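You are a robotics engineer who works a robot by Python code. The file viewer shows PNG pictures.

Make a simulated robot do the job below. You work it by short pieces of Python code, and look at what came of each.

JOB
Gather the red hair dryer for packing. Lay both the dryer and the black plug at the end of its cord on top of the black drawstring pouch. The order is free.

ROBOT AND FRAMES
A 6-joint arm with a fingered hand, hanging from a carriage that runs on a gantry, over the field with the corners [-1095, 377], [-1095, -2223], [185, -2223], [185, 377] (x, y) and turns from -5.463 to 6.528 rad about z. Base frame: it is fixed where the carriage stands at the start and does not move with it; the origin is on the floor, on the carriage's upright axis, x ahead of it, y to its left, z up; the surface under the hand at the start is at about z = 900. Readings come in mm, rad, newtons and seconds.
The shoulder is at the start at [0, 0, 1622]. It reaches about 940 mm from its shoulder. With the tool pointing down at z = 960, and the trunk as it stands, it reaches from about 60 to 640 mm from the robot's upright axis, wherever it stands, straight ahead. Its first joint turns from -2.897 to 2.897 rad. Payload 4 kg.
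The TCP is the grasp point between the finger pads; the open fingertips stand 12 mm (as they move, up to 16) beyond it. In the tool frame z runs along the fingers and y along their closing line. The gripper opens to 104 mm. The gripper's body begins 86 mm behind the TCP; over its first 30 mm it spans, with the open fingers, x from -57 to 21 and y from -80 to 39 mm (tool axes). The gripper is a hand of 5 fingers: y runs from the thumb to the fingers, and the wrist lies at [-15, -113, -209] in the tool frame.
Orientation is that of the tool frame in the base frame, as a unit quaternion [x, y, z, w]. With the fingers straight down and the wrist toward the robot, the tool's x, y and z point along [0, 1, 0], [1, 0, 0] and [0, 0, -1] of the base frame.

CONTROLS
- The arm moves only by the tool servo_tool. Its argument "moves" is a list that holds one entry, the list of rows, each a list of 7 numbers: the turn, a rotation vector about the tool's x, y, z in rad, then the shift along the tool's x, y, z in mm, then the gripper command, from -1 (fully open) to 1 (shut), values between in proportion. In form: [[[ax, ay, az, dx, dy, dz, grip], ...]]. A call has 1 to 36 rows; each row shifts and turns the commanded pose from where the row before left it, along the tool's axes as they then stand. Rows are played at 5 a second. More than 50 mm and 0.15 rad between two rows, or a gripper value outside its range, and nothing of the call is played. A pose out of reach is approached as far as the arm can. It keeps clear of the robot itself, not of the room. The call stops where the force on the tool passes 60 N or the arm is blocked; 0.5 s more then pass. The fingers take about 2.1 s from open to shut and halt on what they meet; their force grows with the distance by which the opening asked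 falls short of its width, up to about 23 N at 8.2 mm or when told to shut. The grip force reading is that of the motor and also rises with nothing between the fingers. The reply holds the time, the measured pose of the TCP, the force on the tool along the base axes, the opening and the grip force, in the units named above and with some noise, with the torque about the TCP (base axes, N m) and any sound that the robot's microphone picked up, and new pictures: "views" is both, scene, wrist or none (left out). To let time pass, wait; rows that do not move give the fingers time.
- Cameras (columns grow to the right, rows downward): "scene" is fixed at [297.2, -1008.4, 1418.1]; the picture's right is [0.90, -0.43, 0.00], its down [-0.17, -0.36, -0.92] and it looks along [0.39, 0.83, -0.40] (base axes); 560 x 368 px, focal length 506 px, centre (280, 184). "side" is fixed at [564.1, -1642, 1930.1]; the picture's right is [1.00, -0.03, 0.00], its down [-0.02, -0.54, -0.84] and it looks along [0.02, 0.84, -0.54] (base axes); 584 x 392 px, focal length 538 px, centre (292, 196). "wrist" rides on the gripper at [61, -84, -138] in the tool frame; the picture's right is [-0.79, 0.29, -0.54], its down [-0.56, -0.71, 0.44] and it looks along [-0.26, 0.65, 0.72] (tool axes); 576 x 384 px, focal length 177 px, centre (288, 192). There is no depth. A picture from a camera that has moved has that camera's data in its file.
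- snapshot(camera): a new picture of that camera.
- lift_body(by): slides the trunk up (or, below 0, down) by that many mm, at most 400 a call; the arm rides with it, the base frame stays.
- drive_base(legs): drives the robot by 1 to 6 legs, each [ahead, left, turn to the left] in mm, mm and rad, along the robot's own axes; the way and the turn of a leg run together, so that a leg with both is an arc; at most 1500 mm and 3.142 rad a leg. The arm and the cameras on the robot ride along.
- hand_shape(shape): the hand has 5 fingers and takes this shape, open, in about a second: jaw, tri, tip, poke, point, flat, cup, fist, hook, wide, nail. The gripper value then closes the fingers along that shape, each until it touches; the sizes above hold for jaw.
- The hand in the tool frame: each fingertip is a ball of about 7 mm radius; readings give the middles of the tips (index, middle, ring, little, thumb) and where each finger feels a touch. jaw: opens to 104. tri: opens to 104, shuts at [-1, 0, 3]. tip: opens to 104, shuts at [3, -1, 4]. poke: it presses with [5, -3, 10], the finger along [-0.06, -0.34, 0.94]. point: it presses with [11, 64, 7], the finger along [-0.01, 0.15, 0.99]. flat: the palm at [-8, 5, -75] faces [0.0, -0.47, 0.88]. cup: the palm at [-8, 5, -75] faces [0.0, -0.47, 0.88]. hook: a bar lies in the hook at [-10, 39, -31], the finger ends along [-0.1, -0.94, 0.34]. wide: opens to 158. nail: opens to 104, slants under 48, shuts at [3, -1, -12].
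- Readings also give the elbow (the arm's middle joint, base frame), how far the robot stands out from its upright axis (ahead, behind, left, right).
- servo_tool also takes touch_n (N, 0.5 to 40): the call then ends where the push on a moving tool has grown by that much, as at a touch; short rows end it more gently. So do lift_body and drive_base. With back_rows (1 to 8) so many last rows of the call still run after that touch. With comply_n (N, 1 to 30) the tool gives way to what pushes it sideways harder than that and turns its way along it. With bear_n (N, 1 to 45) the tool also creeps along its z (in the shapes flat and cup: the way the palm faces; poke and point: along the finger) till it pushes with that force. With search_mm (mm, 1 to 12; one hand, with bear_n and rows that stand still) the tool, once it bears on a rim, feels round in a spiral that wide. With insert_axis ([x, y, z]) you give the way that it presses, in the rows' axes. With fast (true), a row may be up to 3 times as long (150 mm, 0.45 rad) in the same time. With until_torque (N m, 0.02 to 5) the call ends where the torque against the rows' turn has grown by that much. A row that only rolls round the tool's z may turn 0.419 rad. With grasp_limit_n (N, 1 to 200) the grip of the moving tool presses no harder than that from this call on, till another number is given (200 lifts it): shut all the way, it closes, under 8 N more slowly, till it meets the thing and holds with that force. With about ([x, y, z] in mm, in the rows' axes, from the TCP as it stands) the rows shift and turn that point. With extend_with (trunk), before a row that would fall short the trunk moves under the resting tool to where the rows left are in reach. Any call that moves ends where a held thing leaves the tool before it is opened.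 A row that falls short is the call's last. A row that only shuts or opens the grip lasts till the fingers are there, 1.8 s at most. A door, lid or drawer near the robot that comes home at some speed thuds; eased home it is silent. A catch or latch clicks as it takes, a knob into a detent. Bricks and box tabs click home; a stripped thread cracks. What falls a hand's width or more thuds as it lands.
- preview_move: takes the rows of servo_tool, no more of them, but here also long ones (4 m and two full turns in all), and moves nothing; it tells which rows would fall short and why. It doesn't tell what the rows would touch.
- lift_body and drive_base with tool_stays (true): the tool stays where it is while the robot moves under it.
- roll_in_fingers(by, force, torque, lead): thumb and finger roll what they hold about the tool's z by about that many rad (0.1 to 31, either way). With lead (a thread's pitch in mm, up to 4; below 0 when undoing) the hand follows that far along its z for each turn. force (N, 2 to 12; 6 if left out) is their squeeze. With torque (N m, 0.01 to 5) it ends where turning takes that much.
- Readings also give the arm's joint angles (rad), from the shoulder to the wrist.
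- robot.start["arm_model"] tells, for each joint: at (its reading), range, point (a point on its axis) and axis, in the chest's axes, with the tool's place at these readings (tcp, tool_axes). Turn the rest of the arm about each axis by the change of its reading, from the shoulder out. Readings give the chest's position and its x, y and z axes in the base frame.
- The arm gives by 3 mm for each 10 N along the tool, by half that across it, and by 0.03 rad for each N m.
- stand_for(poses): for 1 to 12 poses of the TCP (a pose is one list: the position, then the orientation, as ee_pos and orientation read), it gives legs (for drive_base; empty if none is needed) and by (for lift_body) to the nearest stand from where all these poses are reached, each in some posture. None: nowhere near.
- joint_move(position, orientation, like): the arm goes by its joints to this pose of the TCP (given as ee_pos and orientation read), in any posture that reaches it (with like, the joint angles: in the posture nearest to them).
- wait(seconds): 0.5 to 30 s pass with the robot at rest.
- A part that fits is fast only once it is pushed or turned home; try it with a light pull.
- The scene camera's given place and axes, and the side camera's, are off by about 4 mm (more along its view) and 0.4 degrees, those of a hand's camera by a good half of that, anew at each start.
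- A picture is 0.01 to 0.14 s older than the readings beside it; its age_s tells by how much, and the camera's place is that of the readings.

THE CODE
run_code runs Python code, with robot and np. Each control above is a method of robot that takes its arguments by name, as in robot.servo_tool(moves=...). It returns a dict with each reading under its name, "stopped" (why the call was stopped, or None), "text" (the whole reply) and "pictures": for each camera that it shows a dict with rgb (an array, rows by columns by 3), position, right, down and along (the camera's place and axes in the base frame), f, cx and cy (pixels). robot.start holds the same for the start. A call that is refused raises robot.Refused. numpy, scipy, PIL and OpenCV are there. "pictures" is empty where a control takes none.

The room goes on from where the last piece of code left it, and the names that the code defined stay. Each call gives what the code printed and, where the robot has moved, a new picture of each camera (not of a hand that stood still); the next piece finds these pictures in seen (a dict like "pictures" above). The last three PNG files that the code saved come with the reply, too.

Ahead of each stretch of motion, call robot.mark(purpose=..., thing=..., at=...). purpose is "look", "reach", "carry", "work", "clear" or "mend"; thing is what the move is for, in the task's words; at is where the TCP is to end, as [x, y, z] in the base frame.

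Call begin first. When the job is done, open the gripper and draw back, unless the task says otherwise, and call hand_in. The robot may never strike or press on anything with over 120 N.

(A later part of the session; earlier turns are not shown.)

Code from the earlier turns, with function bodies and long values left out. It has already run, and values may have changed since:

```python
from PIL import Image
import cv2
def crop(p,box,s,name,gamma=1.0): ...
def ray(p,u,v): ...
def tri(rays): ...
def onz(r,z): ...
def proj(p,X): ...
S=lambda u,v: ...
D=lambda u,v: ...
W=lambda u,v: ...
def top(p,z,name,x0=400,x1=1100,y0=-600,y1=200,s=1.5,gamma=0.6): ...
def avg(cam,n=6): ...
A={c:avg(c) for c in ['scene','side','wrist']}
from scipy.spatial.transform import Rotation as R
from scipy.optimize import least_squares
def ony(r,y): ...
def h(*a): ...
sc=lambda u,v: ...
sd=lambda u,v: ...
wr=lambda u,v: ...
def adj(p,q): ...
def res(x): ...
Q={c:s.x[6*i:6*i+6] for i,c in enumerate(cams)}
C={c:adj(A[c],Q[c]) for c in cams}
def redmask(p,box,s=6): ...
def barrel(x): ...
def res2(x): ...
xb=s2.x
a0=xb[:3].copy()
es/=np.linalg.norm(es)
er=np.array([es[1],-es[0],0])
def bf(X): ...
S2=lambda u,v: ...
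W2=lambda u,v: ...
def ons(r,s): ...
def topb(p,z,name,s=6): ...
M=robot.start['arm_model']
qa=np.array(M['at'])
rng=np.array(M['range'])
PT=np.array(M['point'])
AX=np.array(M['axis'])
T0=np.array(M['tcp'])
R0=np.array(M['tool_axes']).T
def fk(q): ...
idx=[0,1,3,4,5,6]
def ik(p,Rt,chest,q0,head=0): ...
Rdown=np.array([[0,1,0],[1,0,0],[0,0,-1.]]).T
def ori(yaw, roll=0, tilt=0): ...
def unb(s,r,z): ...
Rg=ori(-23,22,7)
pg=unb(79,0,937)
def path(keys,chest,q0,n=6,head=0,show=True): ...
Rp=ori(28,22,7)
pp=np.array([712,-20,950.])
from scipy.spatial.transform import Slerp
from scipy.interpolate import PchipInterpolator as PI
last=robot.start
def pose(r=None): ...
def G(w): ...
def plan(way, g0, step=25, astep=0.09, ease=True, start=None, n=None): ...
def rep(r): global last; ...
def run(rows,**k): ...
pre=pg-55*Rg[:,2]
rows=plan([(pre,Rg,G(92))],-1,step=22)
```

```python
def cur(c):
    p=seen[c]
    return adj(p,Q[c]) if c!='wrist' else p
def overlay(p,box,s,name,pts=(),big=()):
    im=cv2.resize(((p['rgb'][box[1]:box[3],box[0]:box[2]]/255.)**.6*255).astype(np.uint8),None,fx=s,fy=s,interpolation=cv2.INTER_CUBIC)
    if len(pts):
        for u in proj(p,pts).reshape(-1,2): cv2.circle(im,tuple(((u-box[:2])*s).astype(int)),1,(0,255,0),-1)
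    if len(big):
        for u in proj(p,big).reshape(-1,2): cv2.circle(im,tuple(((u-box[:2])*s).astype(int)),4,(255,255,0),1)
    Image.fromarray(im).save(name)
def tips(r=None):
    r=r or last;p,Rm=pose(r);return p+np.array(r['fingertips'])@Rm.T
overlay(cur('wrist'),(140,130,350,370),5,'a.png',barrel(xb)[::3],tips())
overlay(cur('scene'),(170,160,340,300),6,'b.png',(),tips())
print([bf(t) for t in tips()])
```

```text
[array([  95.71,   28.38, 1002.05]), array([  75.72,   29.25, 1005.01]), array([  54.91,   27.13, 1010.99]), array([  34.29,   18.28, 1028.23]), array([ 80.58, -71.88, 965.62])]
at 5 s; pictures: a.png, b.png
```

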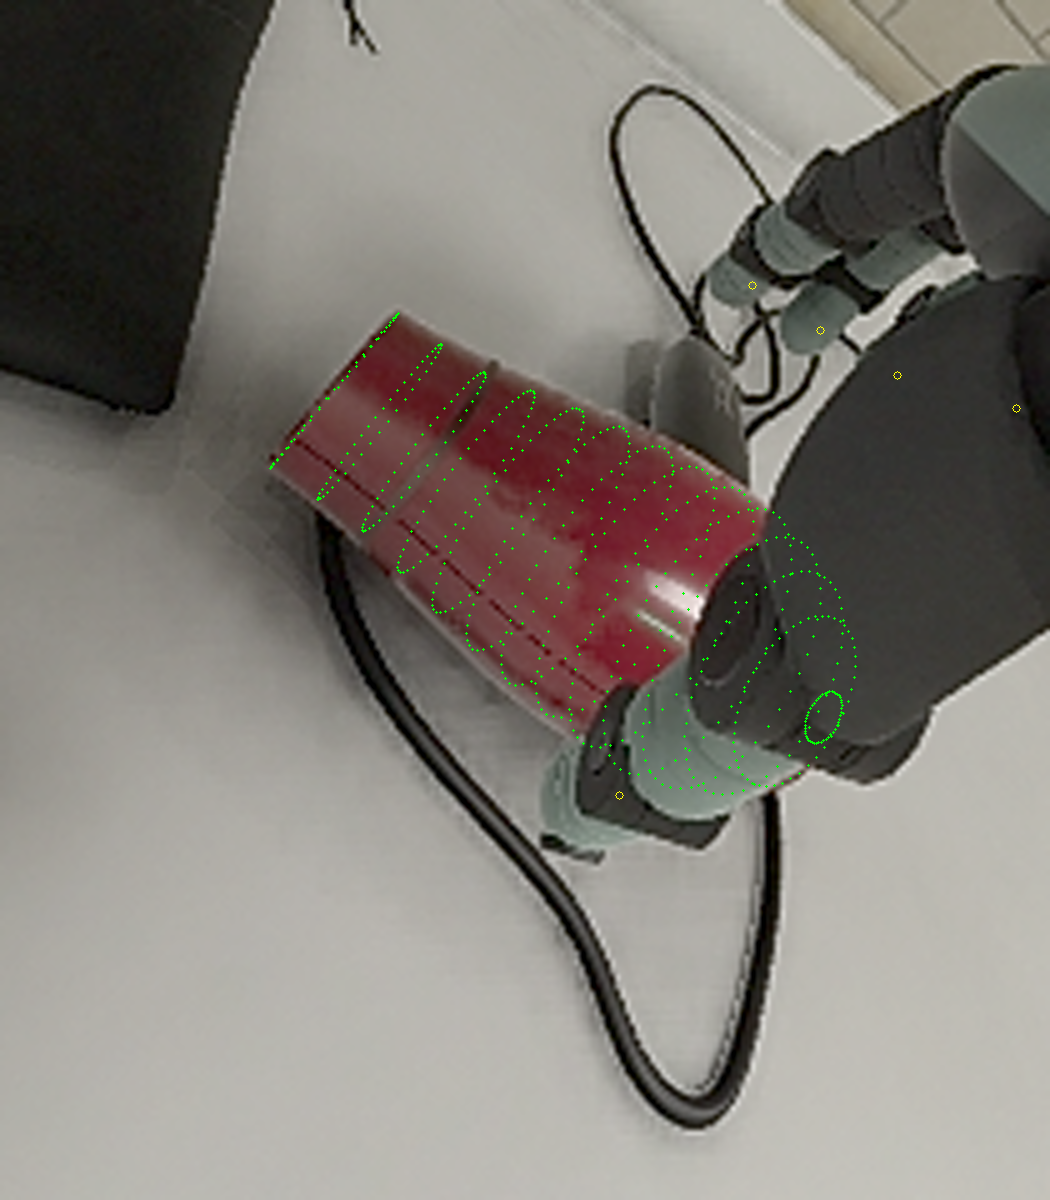

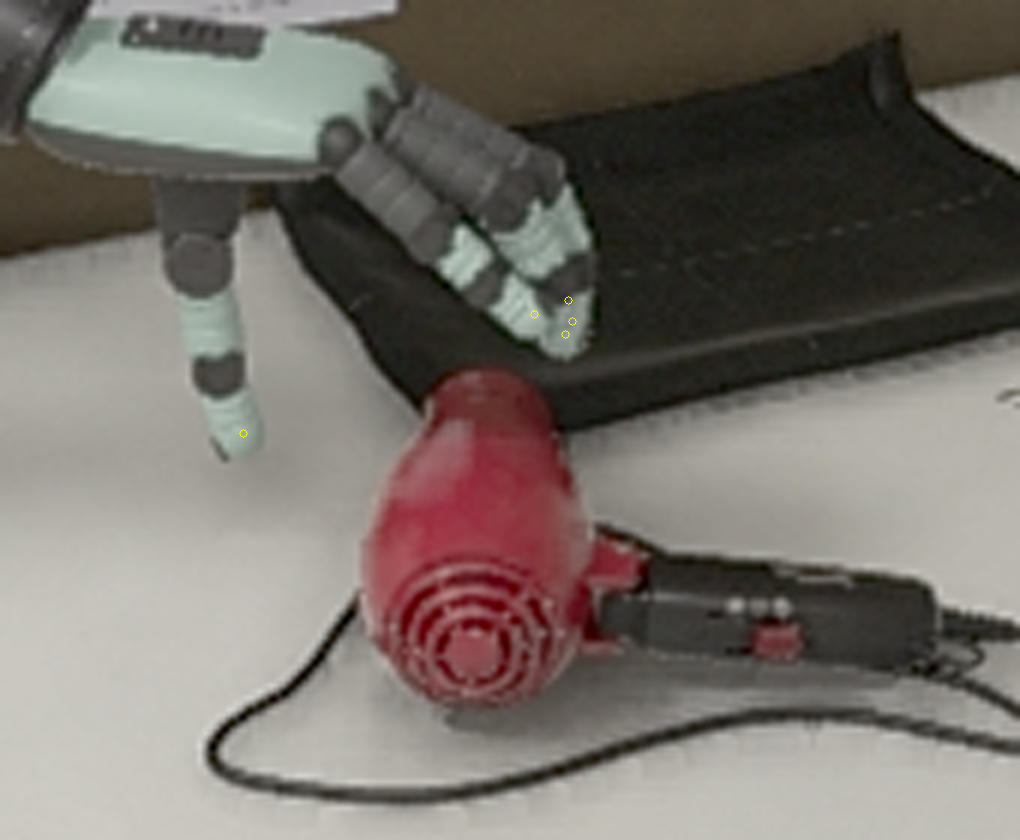

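```python
rows=plan([(pg,Rg,G(92))],G(92),step=12)
r=run(rows,touch_n=6)
print([bf(t) for t in tips()])
if not r['stopped']:
    r=run([[0,0,0,0,0,0,1]])
    print([bf(t) for t in tips()])
```

```text
time: 7.2
ee_pos: [600.2, -241.3, 937.8]
orientation: [0.809, 0.552, 0.055, 0.194]
contact_force: [0.2, 0.0, -0.8]
torque: [0.02, 0.0, -0.02]
gripper_width: 91.5
gripper_force: 0.0
shape: jaw
fingertips: [[10.4, 52.7, 4.1], [-9.8, 53.7, 4.0], [-31.2, 53.0, 0.1], [-54.1, 50.4, -15.4], [-0.2, -54.5, 2.2]]
joint angles: [0.347, 0.276, 0.0, 1.299, 0.124, -0.538, -0.145]
elbow: [131.0, -47.9, 1127.3]
joints allow a turn about the tool's z of: [1.222, -1.571]
trunk travel left (down, up): [-427.0, 171.0]
robot x, y, heading: [2.3, 1.0, -0.005]
stands out: [662.0, 94.0, 94.0, 312.0]
chest position: [0.1, -0.0, 1475.2]
chest axes: [[1.0, 0.0, 0.0], [0.0, 1.0, 0.0], [0.0, 0.0, 1.0]]
[array([ 93.08,  51.69, 952.48]), array([ 73.11,  52.71, 955.47]), array([ 52.28,  50.73, 961.47]), array([ 31.18,  42.62, 977.6 ]), array([ 77.03, -48.19, 915.38])]
time: 8.9
ee_pos: [600.5, -241.2, 938.2]
orientation: [0.809, 0.552, 0.055, 0.194]
contact_force: [0.5, -1.0, -0.3]
mean force: [0.32, 0.0, 0.2]
torque: [-0.05, 0.02, -0.02]
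gripper_width: 63.8
gripper_force: 16.5
shape: jaw
fingertips: [[8.7, 36.6, 4.1], [-10.1, 39.9, 4.1], [-29.2, 39.1, -0.5], [-50.4, 35.3, -11.8], [-0.3, -40.3, 2.9]]
touch: [[7.9, 30.6, 4.5], -, -, -, [-1.9, -34.0, 2.6]]
joint angles: [0.347, 0.276, 0.0, 1.299, 0.124, -0.538, -0.145]
elbow: [131.0, -47.9, 1127.3]
joints allow a turn about the tool's z of: [1.222, -1.571]
trunk travel left (down, up): [-427.0, 171.0]
robot x, y, heading: [2.3, 1.0, -0.005]
stands out: [650.0, 94.0, 94.0, 305.0]
chest position: [0.2, -0.0, 1475.2]
chest axes: [[1.0, 0.0, 0.0001], [0.0, 1.0, 0.0], [-0.0001, 0.0, 1.0]]
[array([ 90.74,  37.03, 947.06]), array([ 72.27,  40.21, 950.65]), array([ 53.8 ,  37.86, 956.96]), array([ 33.84,  30.21, 968.58]), array([ 77.82, -34.54, 920.47])]
at 9 s; pictures: scene, wrist, side
```

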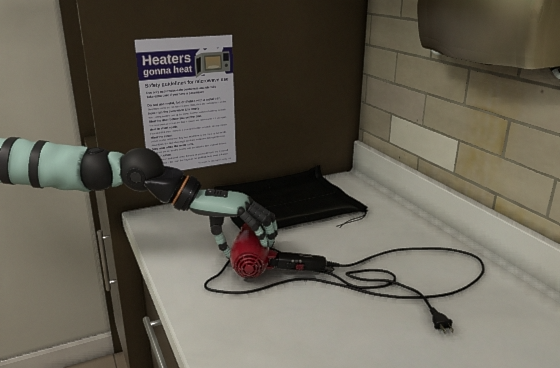

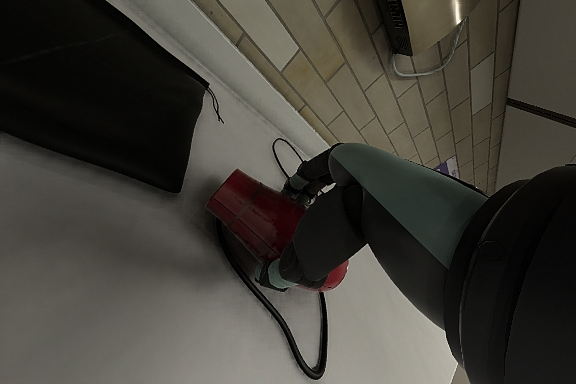

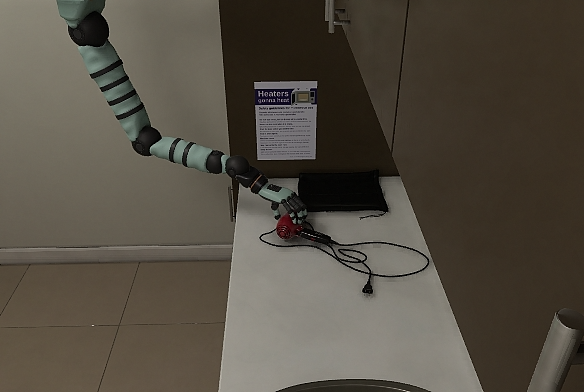

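```python
Wg=seen['wrist'];pG,RG=pose()
pp=np.array([705,-15,950.]);Rp=ori(25,22,7)
robot.mark(purpose='carry',thing='red hair dryer',at=pp.tolist())
rows=plan([(pG+[0,0,22],RG,1)],1,step=7)
r=run(rows)
overlay(adj(robot.snapshot(camera='scene')['pictures']['scene'],Q['scene']),(170,160,380,310),5,'b.png',barrel(xb)[::3]+pose()[0]-pG,tips())
```

```text
time: 10.6
ee_pos: [599.5, -240.7, 959.6]
orientation: [0.809, 0.552, 0.056, 0.192]
contact_force: [0.0, 0.0, -4.0]
torque: [0.06, 0.03, 0.0]
gripper_width: 55.3
gripper_force: 23.2
shape: jaw
fingertips: [[9.2, 35.1, 4.4], [-10.8, 37.9, 4.3], [-29.4, 38.4, 0.4], [-50.6, 31.1, -12.2], [0.1, -38.1, 2.9]]
touch: [[7.8, 31.6, 4.3], [-10.7, 33.8, 4.6], [-29.3, 33.2, 2.6], -, [-1.8, -32.5, 3.2]]
joint angles: [0.347, 0.271, 0.0, 1.375, 0.127, -0.609, -0.154]
elbow: [128.8, -44.2, 1126.8]
joints allow a turn about the tool's z of: [1.396, -1.745]
trunk travel left (down, up): [-427.0, 171.0]
robot x, y, heading: [2.3, 1.0, -0.005]
stands out: [649.0, 94.0, 94.0, 302.0]
chest position: [-0.1, 0.1, 1475.2]
chest axes: [[1.0, 0.0, -0.0002], [0.0, 1.0, 0.0001], [0.0002, -0.0001, 1.0]]
at 11 s; pictures: scene, wrist, side, b.png
```

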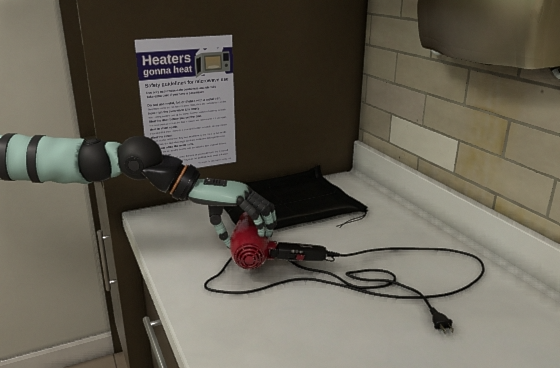

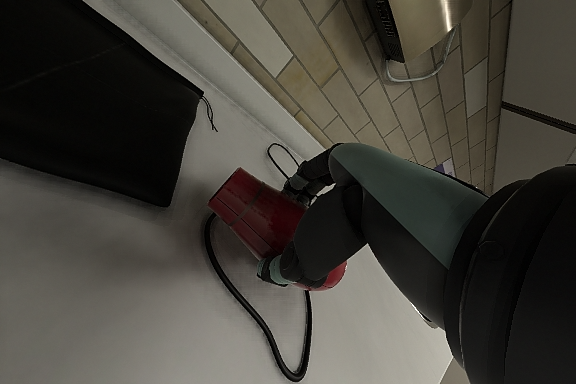

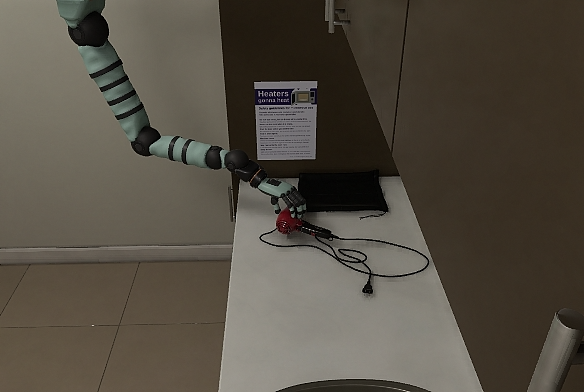

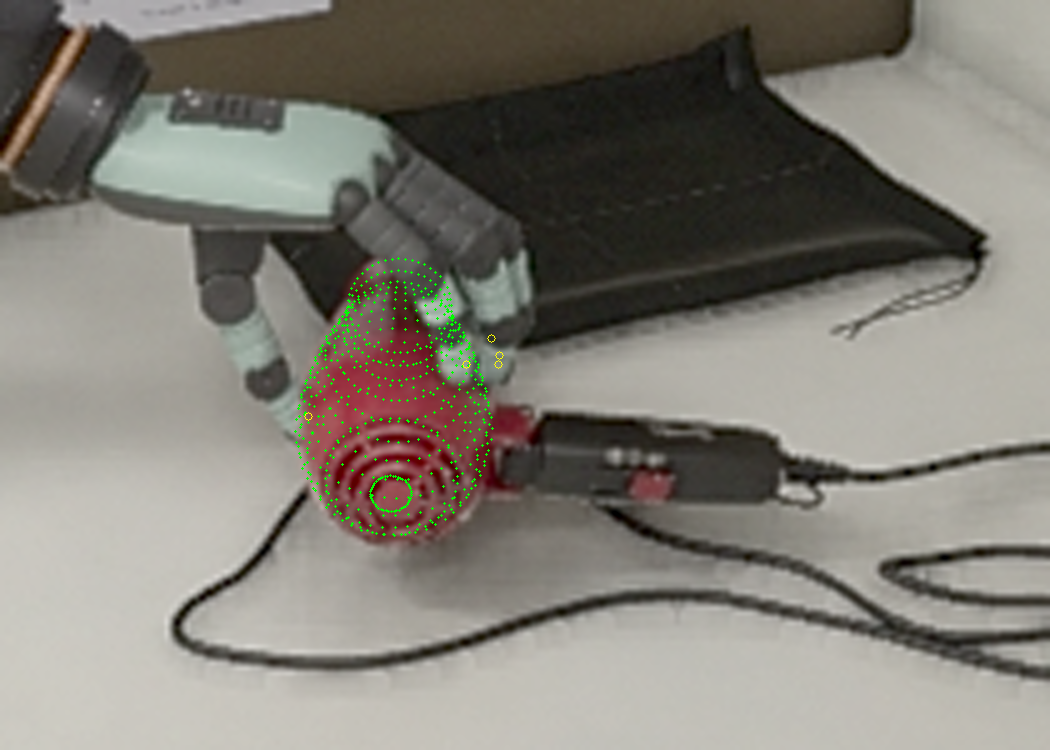

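```python
rows=plan([([610,-215,988],ori(-18,22,7),1),([675,-80,995],ori(14,22,7),1),([705,-17,972],Rp,1)],1,step=22,astep=0.07)
print(len(rows),robot.preview_move(moves=[rows])['text'])
r=run(rows)
p_,R_=pose()
Bn=(barrel(xb)[::3]-pG)@RG@R_.T+p_
overlay(adj(robot.snapshot(camera='scene')['pictures']['scene'],Q['scene']),(190,130,500,350),4,'b.png',Bn,tips())
```

```text
16 every row is in reach
fingertips at the last pose, as now bent (base frame): [[731.0, 6.0, 980.0], [742.0, -9.0, 983.0], [748.0, -27.0, 989.0], [747.0, -49.0, 1000.0], [675.0, -34.0, 954.0]]
time: 14.3
ee_pos: [705.8, -15.1, 971.3]
orientation: [0.518, 0.832, 0.126, 0.152]
contact_force: [0.0, -0.4, -2.4]
torque: [0.04, 0.09, -0.05]
gripper_width: 54.9
gripper_force: 23.1
shape: jaw
fingertips: [[9.2, 35.1, 4.4], [-10.8, 37.9, 4.3], [-29.4, 38.4, 0.4], [-50.6, 31.1, -12.2], [0.1, -38.1, 2.9]]
touch: [[8.4, 31.8, 4.2], [-11.1, 34.0, 3.7], [-28.3, 33.1, 2.3], -, [-0.5, -33.2, 3.0]]
joint angles: [0.246, 0.572, 0.0, 0.937, -0.588, -0.49, -0.183]
elbow: [226.8, -57.1, 1177.8]
joints allow a turn about the tool's z of: [1.745, -0.349]
trunk travel left (down, up): [-427.0, 171.0]
robot x, y, heading: [2.3, 1.0, -0.005]
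stands out: [763.0, 94.0, 94.0, 165.0]
chest position: [-0.1, -0.0, 1475.2]
chest axes: [[1.0, 0.0, -0.0002], [0.0, 1.0, 0.0], [0.0002, 0.0, 1.0]]
at 14 s; pictures: scene, wrist, side, b.png
```

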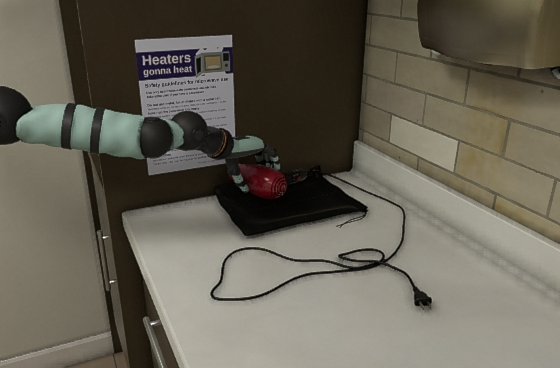

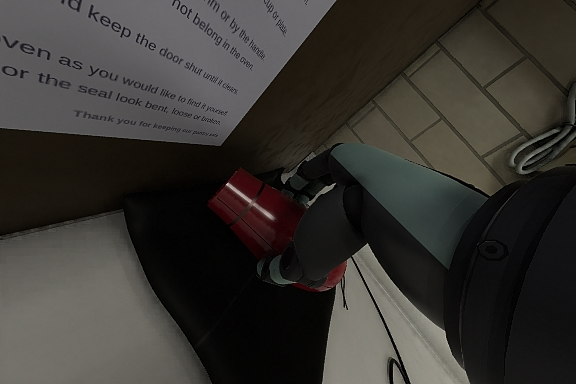

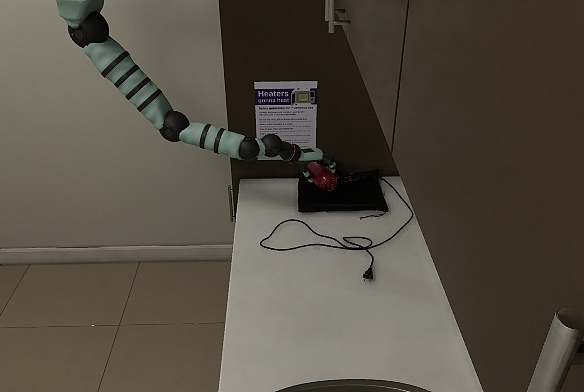

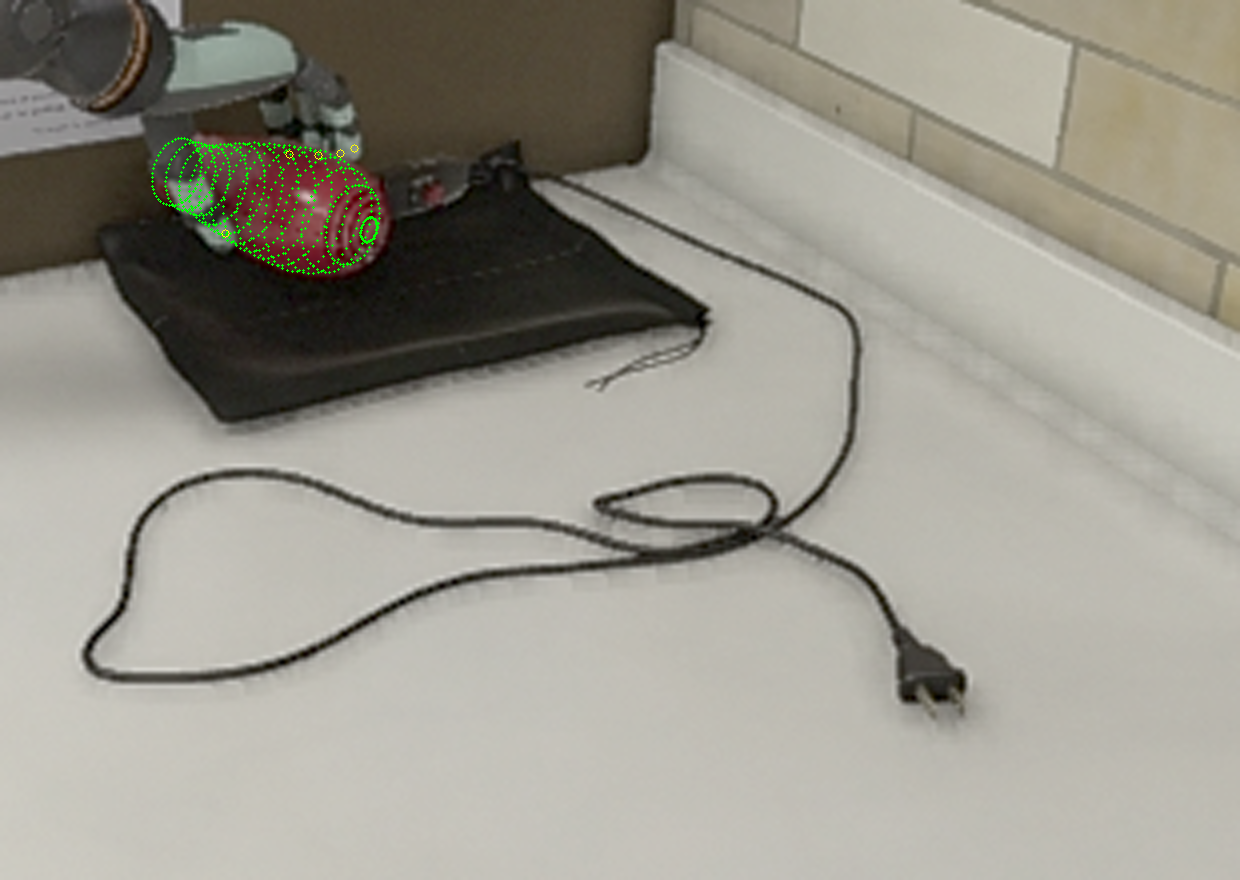

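```python
rows=plan([([707,-22,958],Rp,1),([707,-22,938],Rp,1)],1,step=3,ease=False)
r=run(rows,touch_n=3.0)
p_,R_=pose()
Bn=(barrel(xb)[::3]-pG)@RG@R_.T+p_
overlay(adj(robot.snapshot(camera='scene')['pictures']['scene'],Q['scene']),(190,130,400,260),6,'b.png',(),tips())
```

```text
time: 17.2
ee_pos: [705.9, -23.9, 938.8]
orientation: [0.514, 0.834, 0.131, 0.154]
contact_force: [-0.2, 0.8, -2.1]
torque: [0.04, 0.0, -0.02]
gripper_width: 54.9
gripper_force: 23.3
shape: jaw
fingertips: [[9.2, 35.1, 4.4], [-10.8, 37.9, 4.3], [-29.4, 38.4, 0.4], [-50.6, 31.1, -12.2], [0.1, -38.1, 2.9]]
touch: [[8.8, 31.3, 4.4], [-10.2, 34.1, 3.4], [-28.7, 33.1, 2.2], -, [-0.6, -32.5, 2.8]]
joint angles: [0.262, 0.62, 0.0, 0.738, -0.574, -0.353, -0.276]
elbow: [240.6, -65.8, 1195.4]
joints allow a turn about the tool's z of: [1.571, -0.175]
trunk travel left (down, up): [-427.0, 171.0]
robot x, y, heading: [2.3, 1.0, -0.005]
stands out: [764.0, 94.0, 94.0, 174.0]
chest position: [-0.1, -0.0, 1475.2]
chest axes: [[1.0, 0.0, -0.0002], [0.0, 1.0, 0.0], [0.0002, 0.0, 1.0]]
at 17 s; pictures: scene, wrist, side, b.png
```

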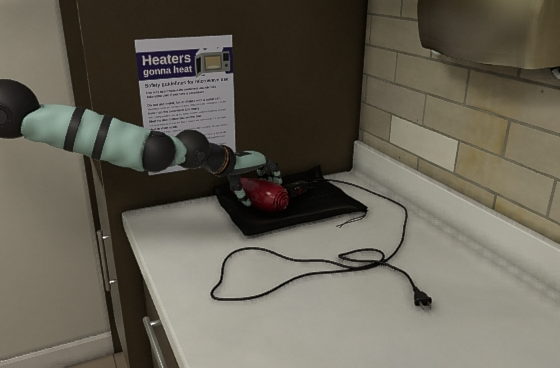

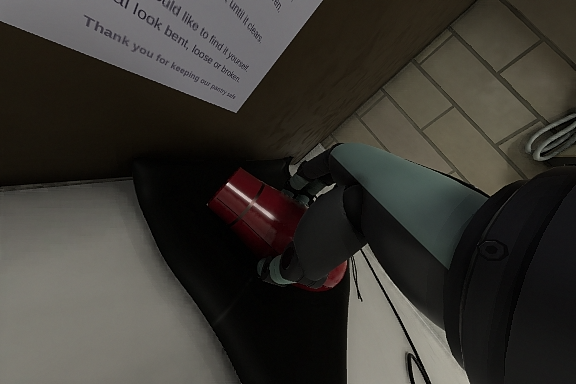

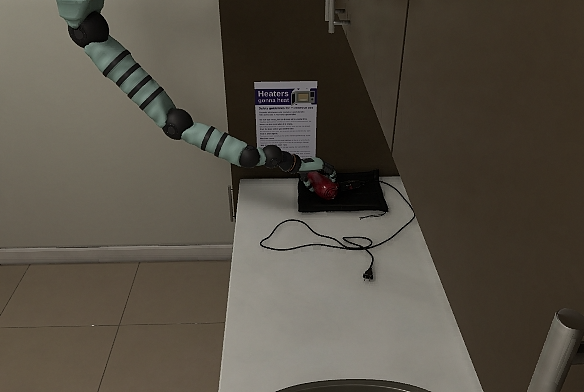

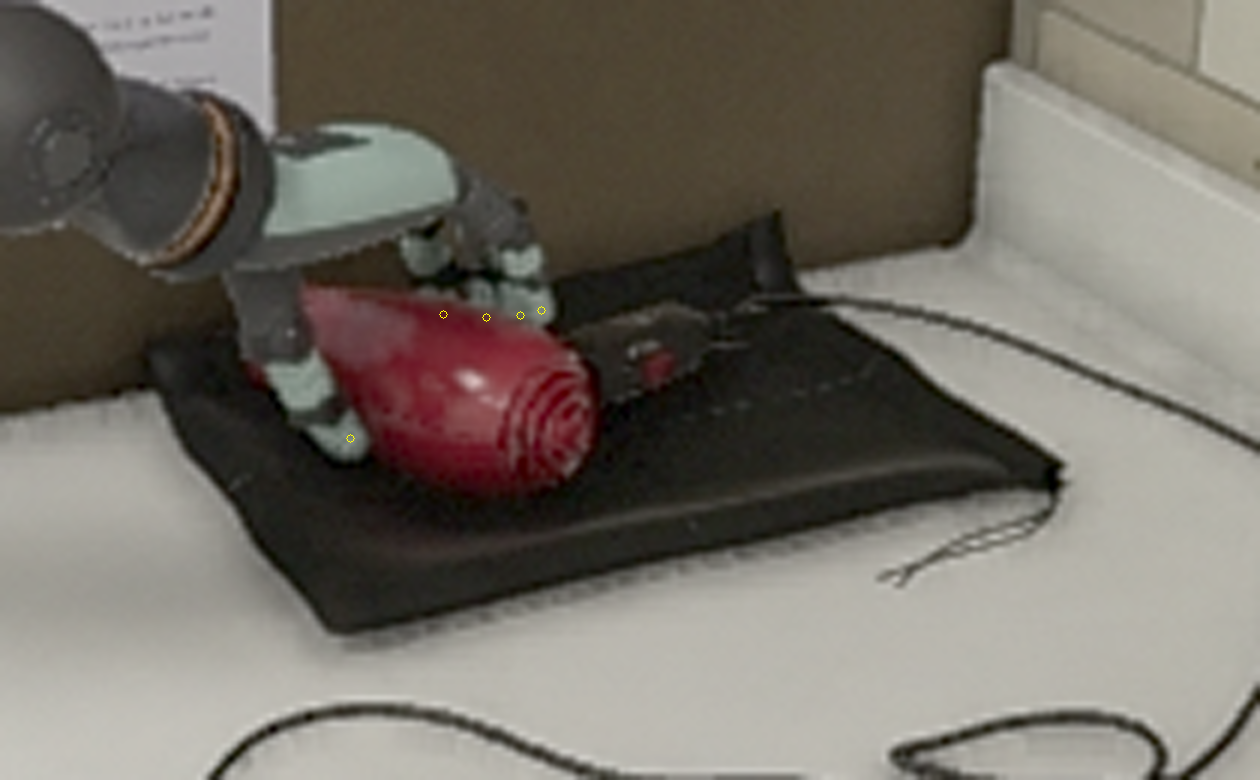

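```python
p_,R_=pose()
rows=plan([(p_+[0,0,-6],R_,1)],1,step=1.5,ease=False)
r=run(rows,touch_n=2.5)
```

```text
time: 18.2
ee_pos: [705.8, -23.9, 938.6]
orientation: [0.514, 0.833, 0.132, 0.155]
contact_force: [-0.5, -0.5, -2.9]
torque: [-0.03, 0.03, -0.05]
gripper_width: 54.8
gripper_force: 23.5
shape: jaw
fingertips: [[9.2, 35.1, 4.4], [-10.8, 37.9, 4.3], [-29.4, 38.4, 0.4], [-50.6, 31.1, -12.2], [0.1, -38.1, 2.9]]
touch: [[8.9, 31.2, 4.7], [-9.8, 34.0, 3.8], [-28.4, 33.4, 1.6], -, [-1.2, -33.3, 3.6]]
joint angles: [0.262, 0.618, 0.0, 0.74, -0.572, -0.354, -0.276]
elbow: [238.7, -61.3, 1191.7]
joints allow a turn about the tool's z of: [1.571, -0.175]
trunk travel left (down, up): [-427.0, 171.0]
robot x, y, heading: [2.3, 1.0, -0.005]
stands out: [764.0, 94.0, 94.0, 174.0]
chest position: [0.0, -0.0, 1475.2]
chest axes: [[1.0, 0.0, -0.0001], [0.0, 1.0, 0.0], [0.0001, 0.0, 1.0]]
stopped in row 2: the force on the tool changed by as much as was asked; the commanded pose now lies on the row's line, as far along as the tool got
at 18 s; pictures: scene, wrist, side
```

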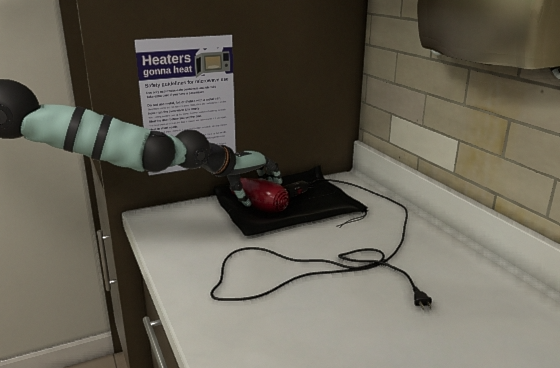

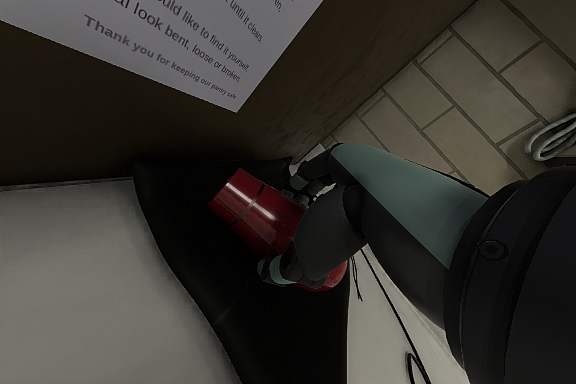

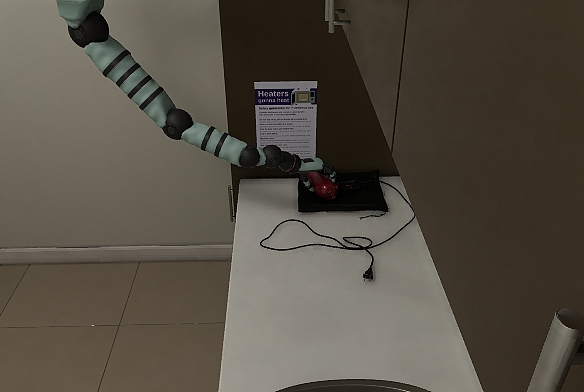

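```python
p_,R_=pose()
out=p_-75*R_[:,2]+np.array([0,-5,15])
robot.mark(purpose='clear',thing='red hair dryer',at=out.tolist())
r=run([[0,0,0,0,0,0,G(86)]])
rows=plan([(p_-45*R_[:,2],R_,G(88)),(out,R_,G(88))],G(86),step=18)
r=run(rows)
A2={c:adj(avg(c,4),Q[c]) for c in ['scene','side']}
top(A2['scene'],903,'a.png');top(A2['side'],903,'b.png')
crop(A2['scene'],(190,150,450,330),5,'c.png',0.6)
```

```text
time: 19.9
ee_pos: [705.8, -23.9, 938.6]
orientation: [0.513, 0.834, 0.132, 0.155]
contact_force: [0.1, -0.7, 0.8]
mean force: [-0.04, 0.0, -0.32]
torque: [0.01, -0.02, 0.02]
gripper_width: 86.6
gripper_force: 0.1
shape: jaw
fingertips: [[10.5, 50.4, 3.7], [-9.6, 50.1, 4.1], [-30.0, 50.9, 1.4], [-53.2, 45.2, -13.6], [-0.6, -50.9, 3.5]]
joint angles: [0.262, 0.618, 0.0, 0.74, -0.574, -0.353, -0.276]
elbow: [238.7, -61.3, 1191.7]
joints allow a turn about the tool's z of: [1.571, -0.175]
trunk travel left (down, up): [-427.0, 171.0]
robot x, y, heading: [2.3, 1.0, -0.005]
stands out: [771.0, 94.0, 94.0, 174.0]
chest position: [0.1, -0.0, 1475.2]
chest axes: [[1.0, 0.0, 0.0], [0.0, 1.0, 0.0], [0.0, 0.0, 1.0]]
time: 21.6
ee_pos: [675.0, -32.8, 1021.8]
orientation: [0.516, 0.832, 0.131, 0.155]
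contact_force: [-0.1, 0.1, 0.4]
torque: [-0.01, 0.02, -0.02]
gripper_width: 88.0
gripper_force: 0.1
shape: jaw
fingertips: [[9.8, 50.7, 4.3], [-10.0, 51.1, 4.3], [-30.1, 49.7, 1.4], [-52.6, 44.9, -13.5], [-0.2, -52.4, 2.8]]
joint angles: [0.311, 0.49, 0.0, 1.236, -0.738, -0.648, -0.023]
elbow: [199.5, -65.3, 1162.3]
joints allow a turn about the tool's z of: [2.269, -0.698]
trunk travel left (down, up): [-427.0, 171.0]
robot x, y, heading: [2.3, 1.0, -0.005]
stands out: [741.0, 94.0, 94.0, 192.0]
chest position: [0.1, -0.0, 1475.2]
chest axes: [[1.0, 0.0, 0.0], [0.0, 1.0, 0.0], [0.0, 0.0, 1.0]]
at 22 s; pictures: scene, wrist, side, a.png, b.png, c.png
```

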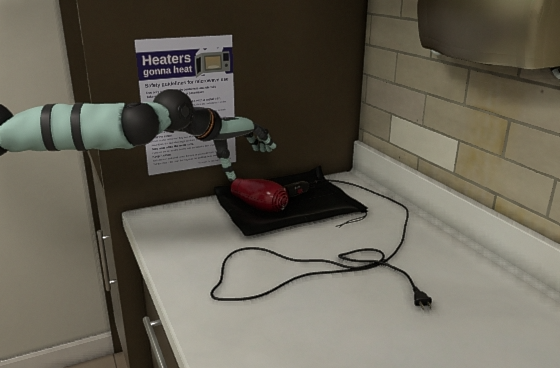

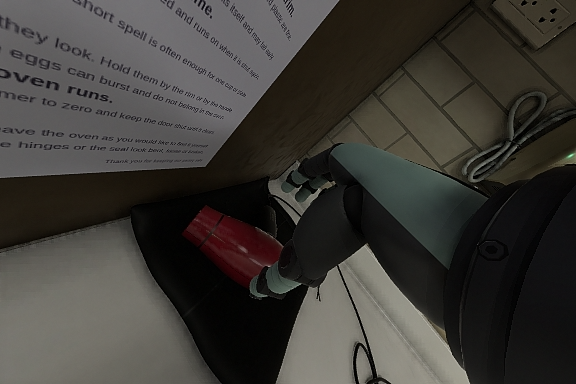

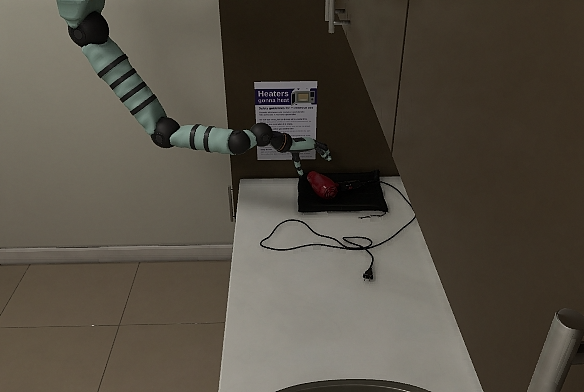

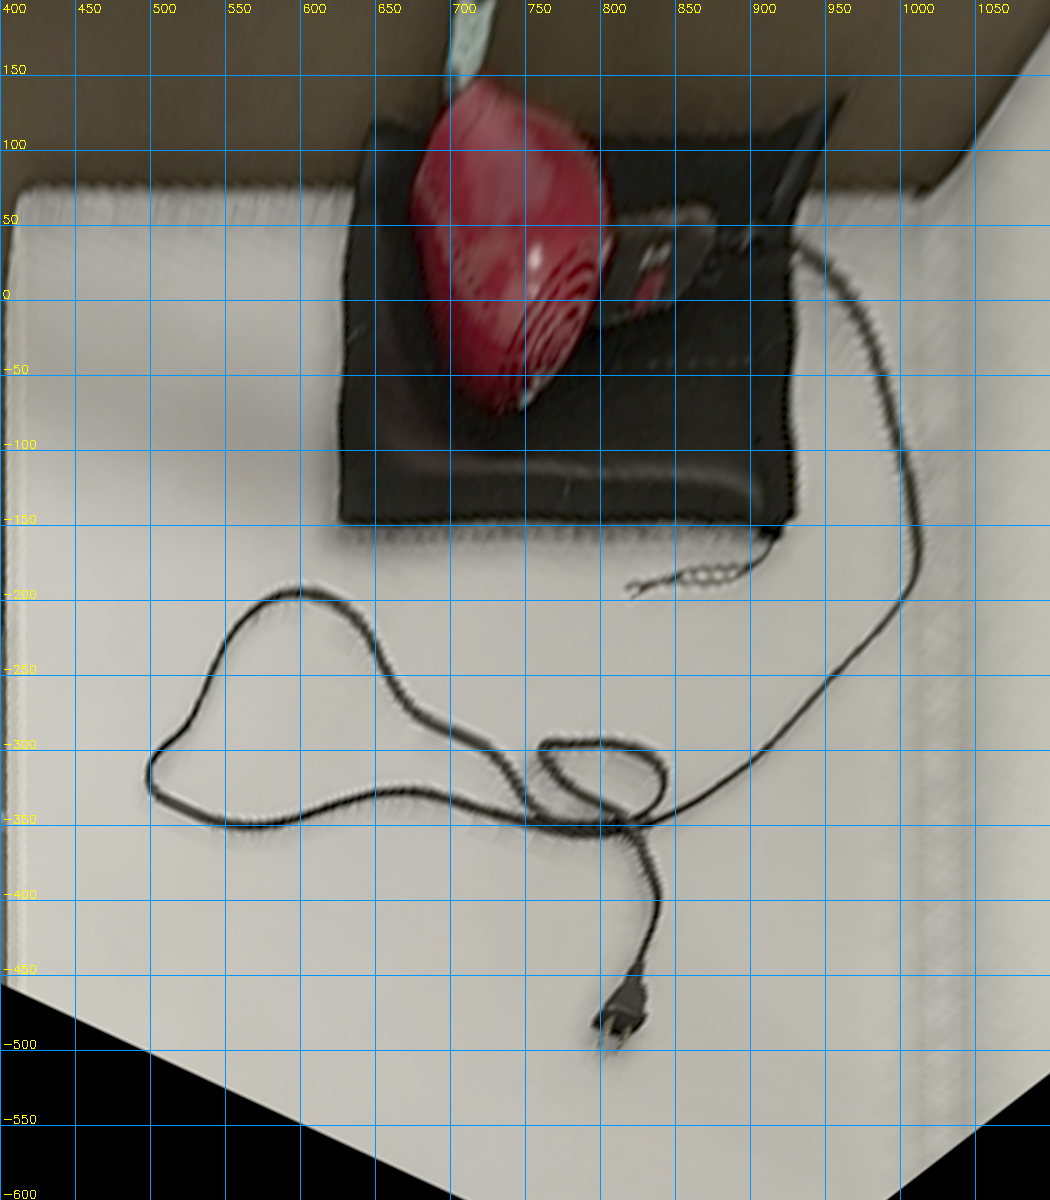

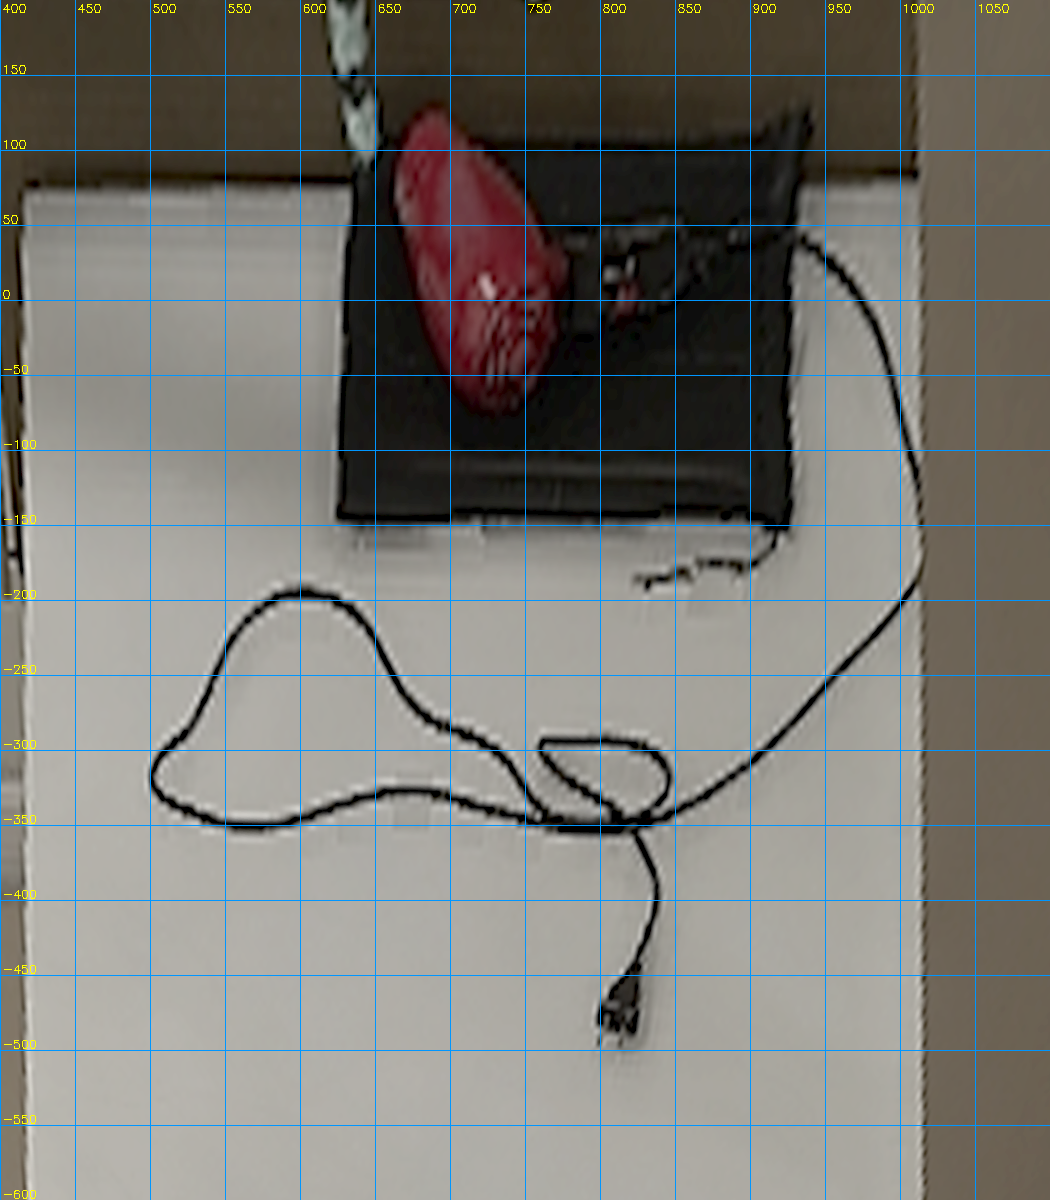

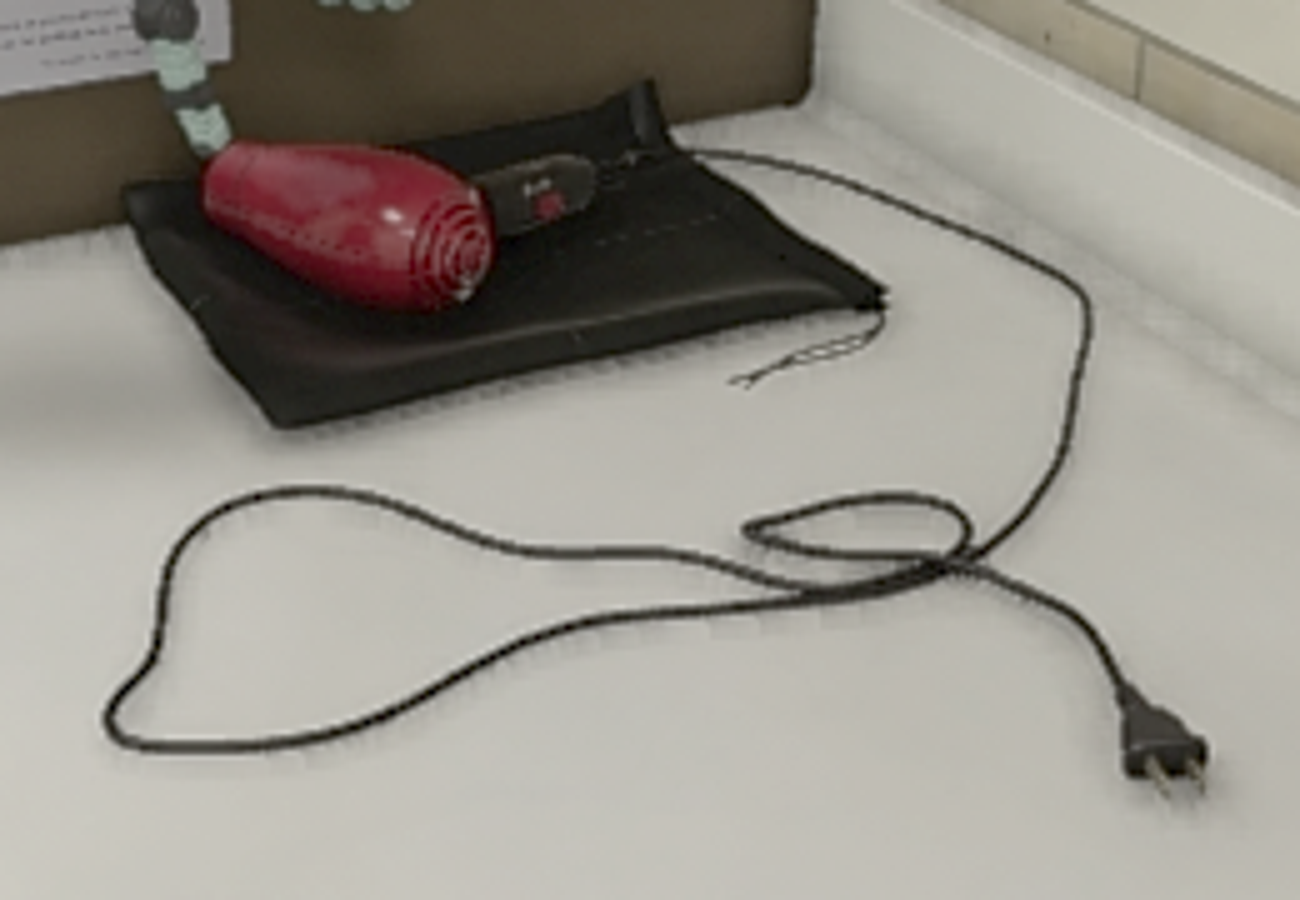

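```python
qn=np.array(last['joint angles'])
def evalpath(keys,chest,q0,n=6):
    q=q0;worst=0;marg=9;out=[]
    for (p1,R1),(p2,R2) in zip(keys[:-1],keys[1:]):
        sl=Slerp([0,1],R.from_matrix([R1,R2]))
        for u in np.linspace(0,1,n+1)[1:]:
            q,e,pts=ik(np.array(p1)*(1-u)+np.array(p2)*u,sl(u).as_matrix(),chest,q);worst=max(worst,e)
            marg=min(marg,np.min(np.minimum(q-rng[:,0],rng[:,1]-q)[idx]))
        out.append(q[idx].round(2))
    return worst,marg,out
res_=[]
for tl in (20,30):
  for yw in (90,105):
    for cy in (-150,-250,-350,-450):
      for cz in (1475,1410,1350,1290):
        ch=np.array([183,cy,cz],float)
        keys=[([815,-470,960],ori(-16,0,tl)),([815,-470,912],ori(-16,0,tl)),([825,-440,965],ori(0,0,tl)),([850,-250,975],ori(yw*0.65,0,tl)),([845,-95,950],ori(yw,0,tl)),([845,-95,916],ori(yw,0,tl))]
        w,m,o=evalpath(keys,ch,np.array([0.3,0.5,0,1,0,-0.8,0]),3)
        res_.append((tl,yw,cy,cz,round(w,1),round(m,2),o[0],o[-1]))
for x in res_:
    if x[4]<12: print(x)
top(A2['scene'],907,'a.png',770,870,-520,-400,8);top(A2['side'],907,'b.png',770,870,-520,-400,8)
```

```text
(20, 90, -150, 1410, np.float64(1.8), np.float64(0.05), array([ 0.36,  0.68,  0.92,  0.35, -0.88, -0.56]), array([ 0.2 ,  1.08,  0.08, -0.97, -0.68, -1.07]))
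(20, 90, -150, 1350, np.float64(0.0), np.float64(0.06), array([ 0.35,  0.7 ,  1.08,  0.47, -1.04, -0.69]), array([ 0.22,  1.01,  0.47, -1.26, -0.82, -0.68]))
(20, 90, -250, 1410, np.float64(0.0), np.float64(0.32), array([ 0.16,  0.59,  1.08,  0.61, -0.94, -0.63]), array([ 0.04,  0.96,  0.35, -0.96, -0.73, -0.86]))
(20, 90, -250, 1350, np.float64(0.0), np.float64(0.13), array([ 0.14,  0.63,  1.21,  0.81, -1.06, -0.84]), array([ 0.05,  0.94,  0.61, -1.18, -0.84, -0.57]))
(20, 90, -350, 1410, np.float64(0.9), np.float64(0.11), array([-0.05,  0.58,  1.11,  0.86, -0.93, -0.68]), array([-0.15,  1.07,  0.14, -0.74, -0.61, -0.92]))
(20, 90, -350, 1350, np.float64(0.0), np.float64(0.24), array([-0.07,  0.64,  1.22,  1.09, -1.02, -0.93]), array([-0.12,  0.96,  0.57, -0.98, -0.83, -0.59]))
(20, 90, -450, 1350, np.float64(1.7), np.float64(0.09), array([-0.26,  0.68,  1.14,  1.26, -0.96, -0.91]), array([-0.31,  1.16,  0.15, -0.66, -0.65, -0.8 ]))
(20, 105, -250, 1350, np.float64(9.6), np.float64(0.0), array([ 0.14,  0.63,  1.21,  0.81, -1.06, -0.84]), array([ 0.06,  1.2 ,  0.04, -1.07, -0.74, -1.05]))
(30, 90, -150, 1475, np.float64(2.6), np.float64(0.11), array([ 0.29,  0.81,  0.42,  0.45, -0.47, -0.56]), array([ 0.2 ,  0.93,  0.14, -0.86, -0.5 , -1.3 ]))
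(30, 90, -150, 1410, np.float64(0.0), np.float64(0.25), array([ 0.28,  0.7 ,  0.84,  0.57, -0.74, -0.74]), array([ 0.22,  0.8 ,  0.66, -1.11, -0.72, -0.91]))
(30, 90, -150, 1350, np.float64(0.0), np.float64(0.07), array([ 0.26,  0.71,  1.02,  0.71, -0.89, -0.91]), array([ 0.23,  0.81,  0.84, -1.3 , -0.79, -0.65]))
(30, 90, -250, 1475, np.float64(0.0), np.float64(0.34), array([ 0.1 ,  0.67,  0.69,  0.65, -0.6 , -0.58]), array([ 0.02,  0.82,  0.38, -0.79, -0.53, -1.12]))
(30, 90, -250, 1410, np.float64(0.0), np.float64(0.38), array([ 0.08,  0.64,  0.96,  0.8 , -0.78, -0.79]), array([ 0.04,  0.74,  0.78, -0.98, -0.73, -0.83]))
(30, 90, -250, 1350, np.float64(0.0), np.float64(0.21), array([ 0.07,  0.67,  1.11,  0.98, -0.89, -1.  ]), array([ 0.05,  0.77,  0.94, -1.16, -0.82, -0.6 ]))
(30, 90, -250, 1290, np.float64(0.0), np.float64(0.02), array([ 0.05,  0.74,  1.19,  1.18, -0.97, -1.24]), array([ 0.06,  0.83,  1.03, -1.34, -0.87, -0.37]))
(30, 90, -350, 1475, np.float64(2.5), np.float64(0.15), array([-0.1 ,  0.66,  0.69,  0.83, -0.63, -0.54]), array([-0.17,  0.92,  0.19, -0.6 , -0.4 , -1.13]))
(30, 90, -350, 1410, np.float64(0.0), np.float64(0.37), array([-0.12,  0.64,  0.95,  1.  , -0.78, -0.79]), array([-0.15,  0.77,  0.73, -0.79, -0.71, -0.84]))
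(30, 90, -350, 1350, np.float64(0.0), np.float64(0.17), array([-0.13,  0.68,  1.09,  1.19, -0.86, -1.03]), array([-0.14,  0.78,  0.91, -0.94, -0.84, -0.63]))
(30, 90, -350, 1290, np.float64(3.0), np.float64(0.0), array([-0.14,  0.76,  1.18,  1.38, -0.9 , -1.27]), array([-0.12,  0.83,  1.01, -1.12, -0.92, -0.42]))
(30, 90, -450, 1410, np.float64(0.0), np.float64(0.24), array([-0.31,  0.72,  0.81,  1.13, -0.74, -0.71]), array([-0.33,  0.92,  0.42, -0.55, -0.57, -0.93]))
(30, 90, -450, 1350, np.float64(0.0), np.float64(0.05), array([-0.32,  0.75,  0.96,  1.32, -0.81, -0.95]), array([-0.32,  0.86,  0.74, -0.68, -0.78, -0.74]))
(30, 105, -150, 1410, np.float64(10.8), np.float64(0.02), array([ 0.28,  0.7 ,  0.84,  0.57, -0.74, -0.74]), array([ 0.24,  1.06,  0.08, -1.07, -0.63, -1.35]))
(30, 105, -150, 1350, np.float64(0.0), np.float64(0.01), array([ 0.26,  0.71,  1.02,  0.71, -0.89, -0.91]), array([ 0.25,  1.12,  0.16, -1.24, -0.7 , -1.15]))
(30, 105, -250, 1410, np.float64(3.7), np.float64(0.06), array([ 0.08,  0.64,  0.96,  0.8 , -0.78, -0.79]), array([ 0.07,  1.05,  0.1 , -0.99, -0.59, -1.27]))
(30, 105, -250, 1350, np.float64(0.0), np.float64(0.09), array([ 0.07,  0.67,  1.11,  0.98, -0.89, -1.  ]), array([ 0.09,  0.98,  0.48, -1.24, -0.73, -0.91]))
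(30, 105, -350, 1410, np.float64(5.7), np.float64(0.09), array([-0.12,  0.64,  0.95,  1.  , -0.78, -0.79]), array([-0.11,  1.04,  0.14, -0.86, -0.54, -1.2 ]))
(30, 105, -350, 1350, np.float64(0.0), np.float64(0.17), array([-0.13,  0.68,  1.09,  1.19, -0.86, -1.03]), array([-0.09,  0.98,  0.48, -1.07, -0.72, -0.9 ]))
(30, 105, -350, 1290, np.float64(3.0), np.float64(0.0), array([-0.14,  0.76,  1.18,  1.38, -0.9 , -1.27]), array([-0.08,  1.  ,  0.65, -1.24, -0.79, -0.66]))
(30, 105, -450, 1350, np.float64(3.5), np.float64(0.05), array([-0.32,  0.75,  0.96,  1.32, -0.81, -0.95]), array([-0.27,  1.14,  0.14, -0.78, -0.57, -1.06]))
at 22 s; pictures: a.png, b.png
```

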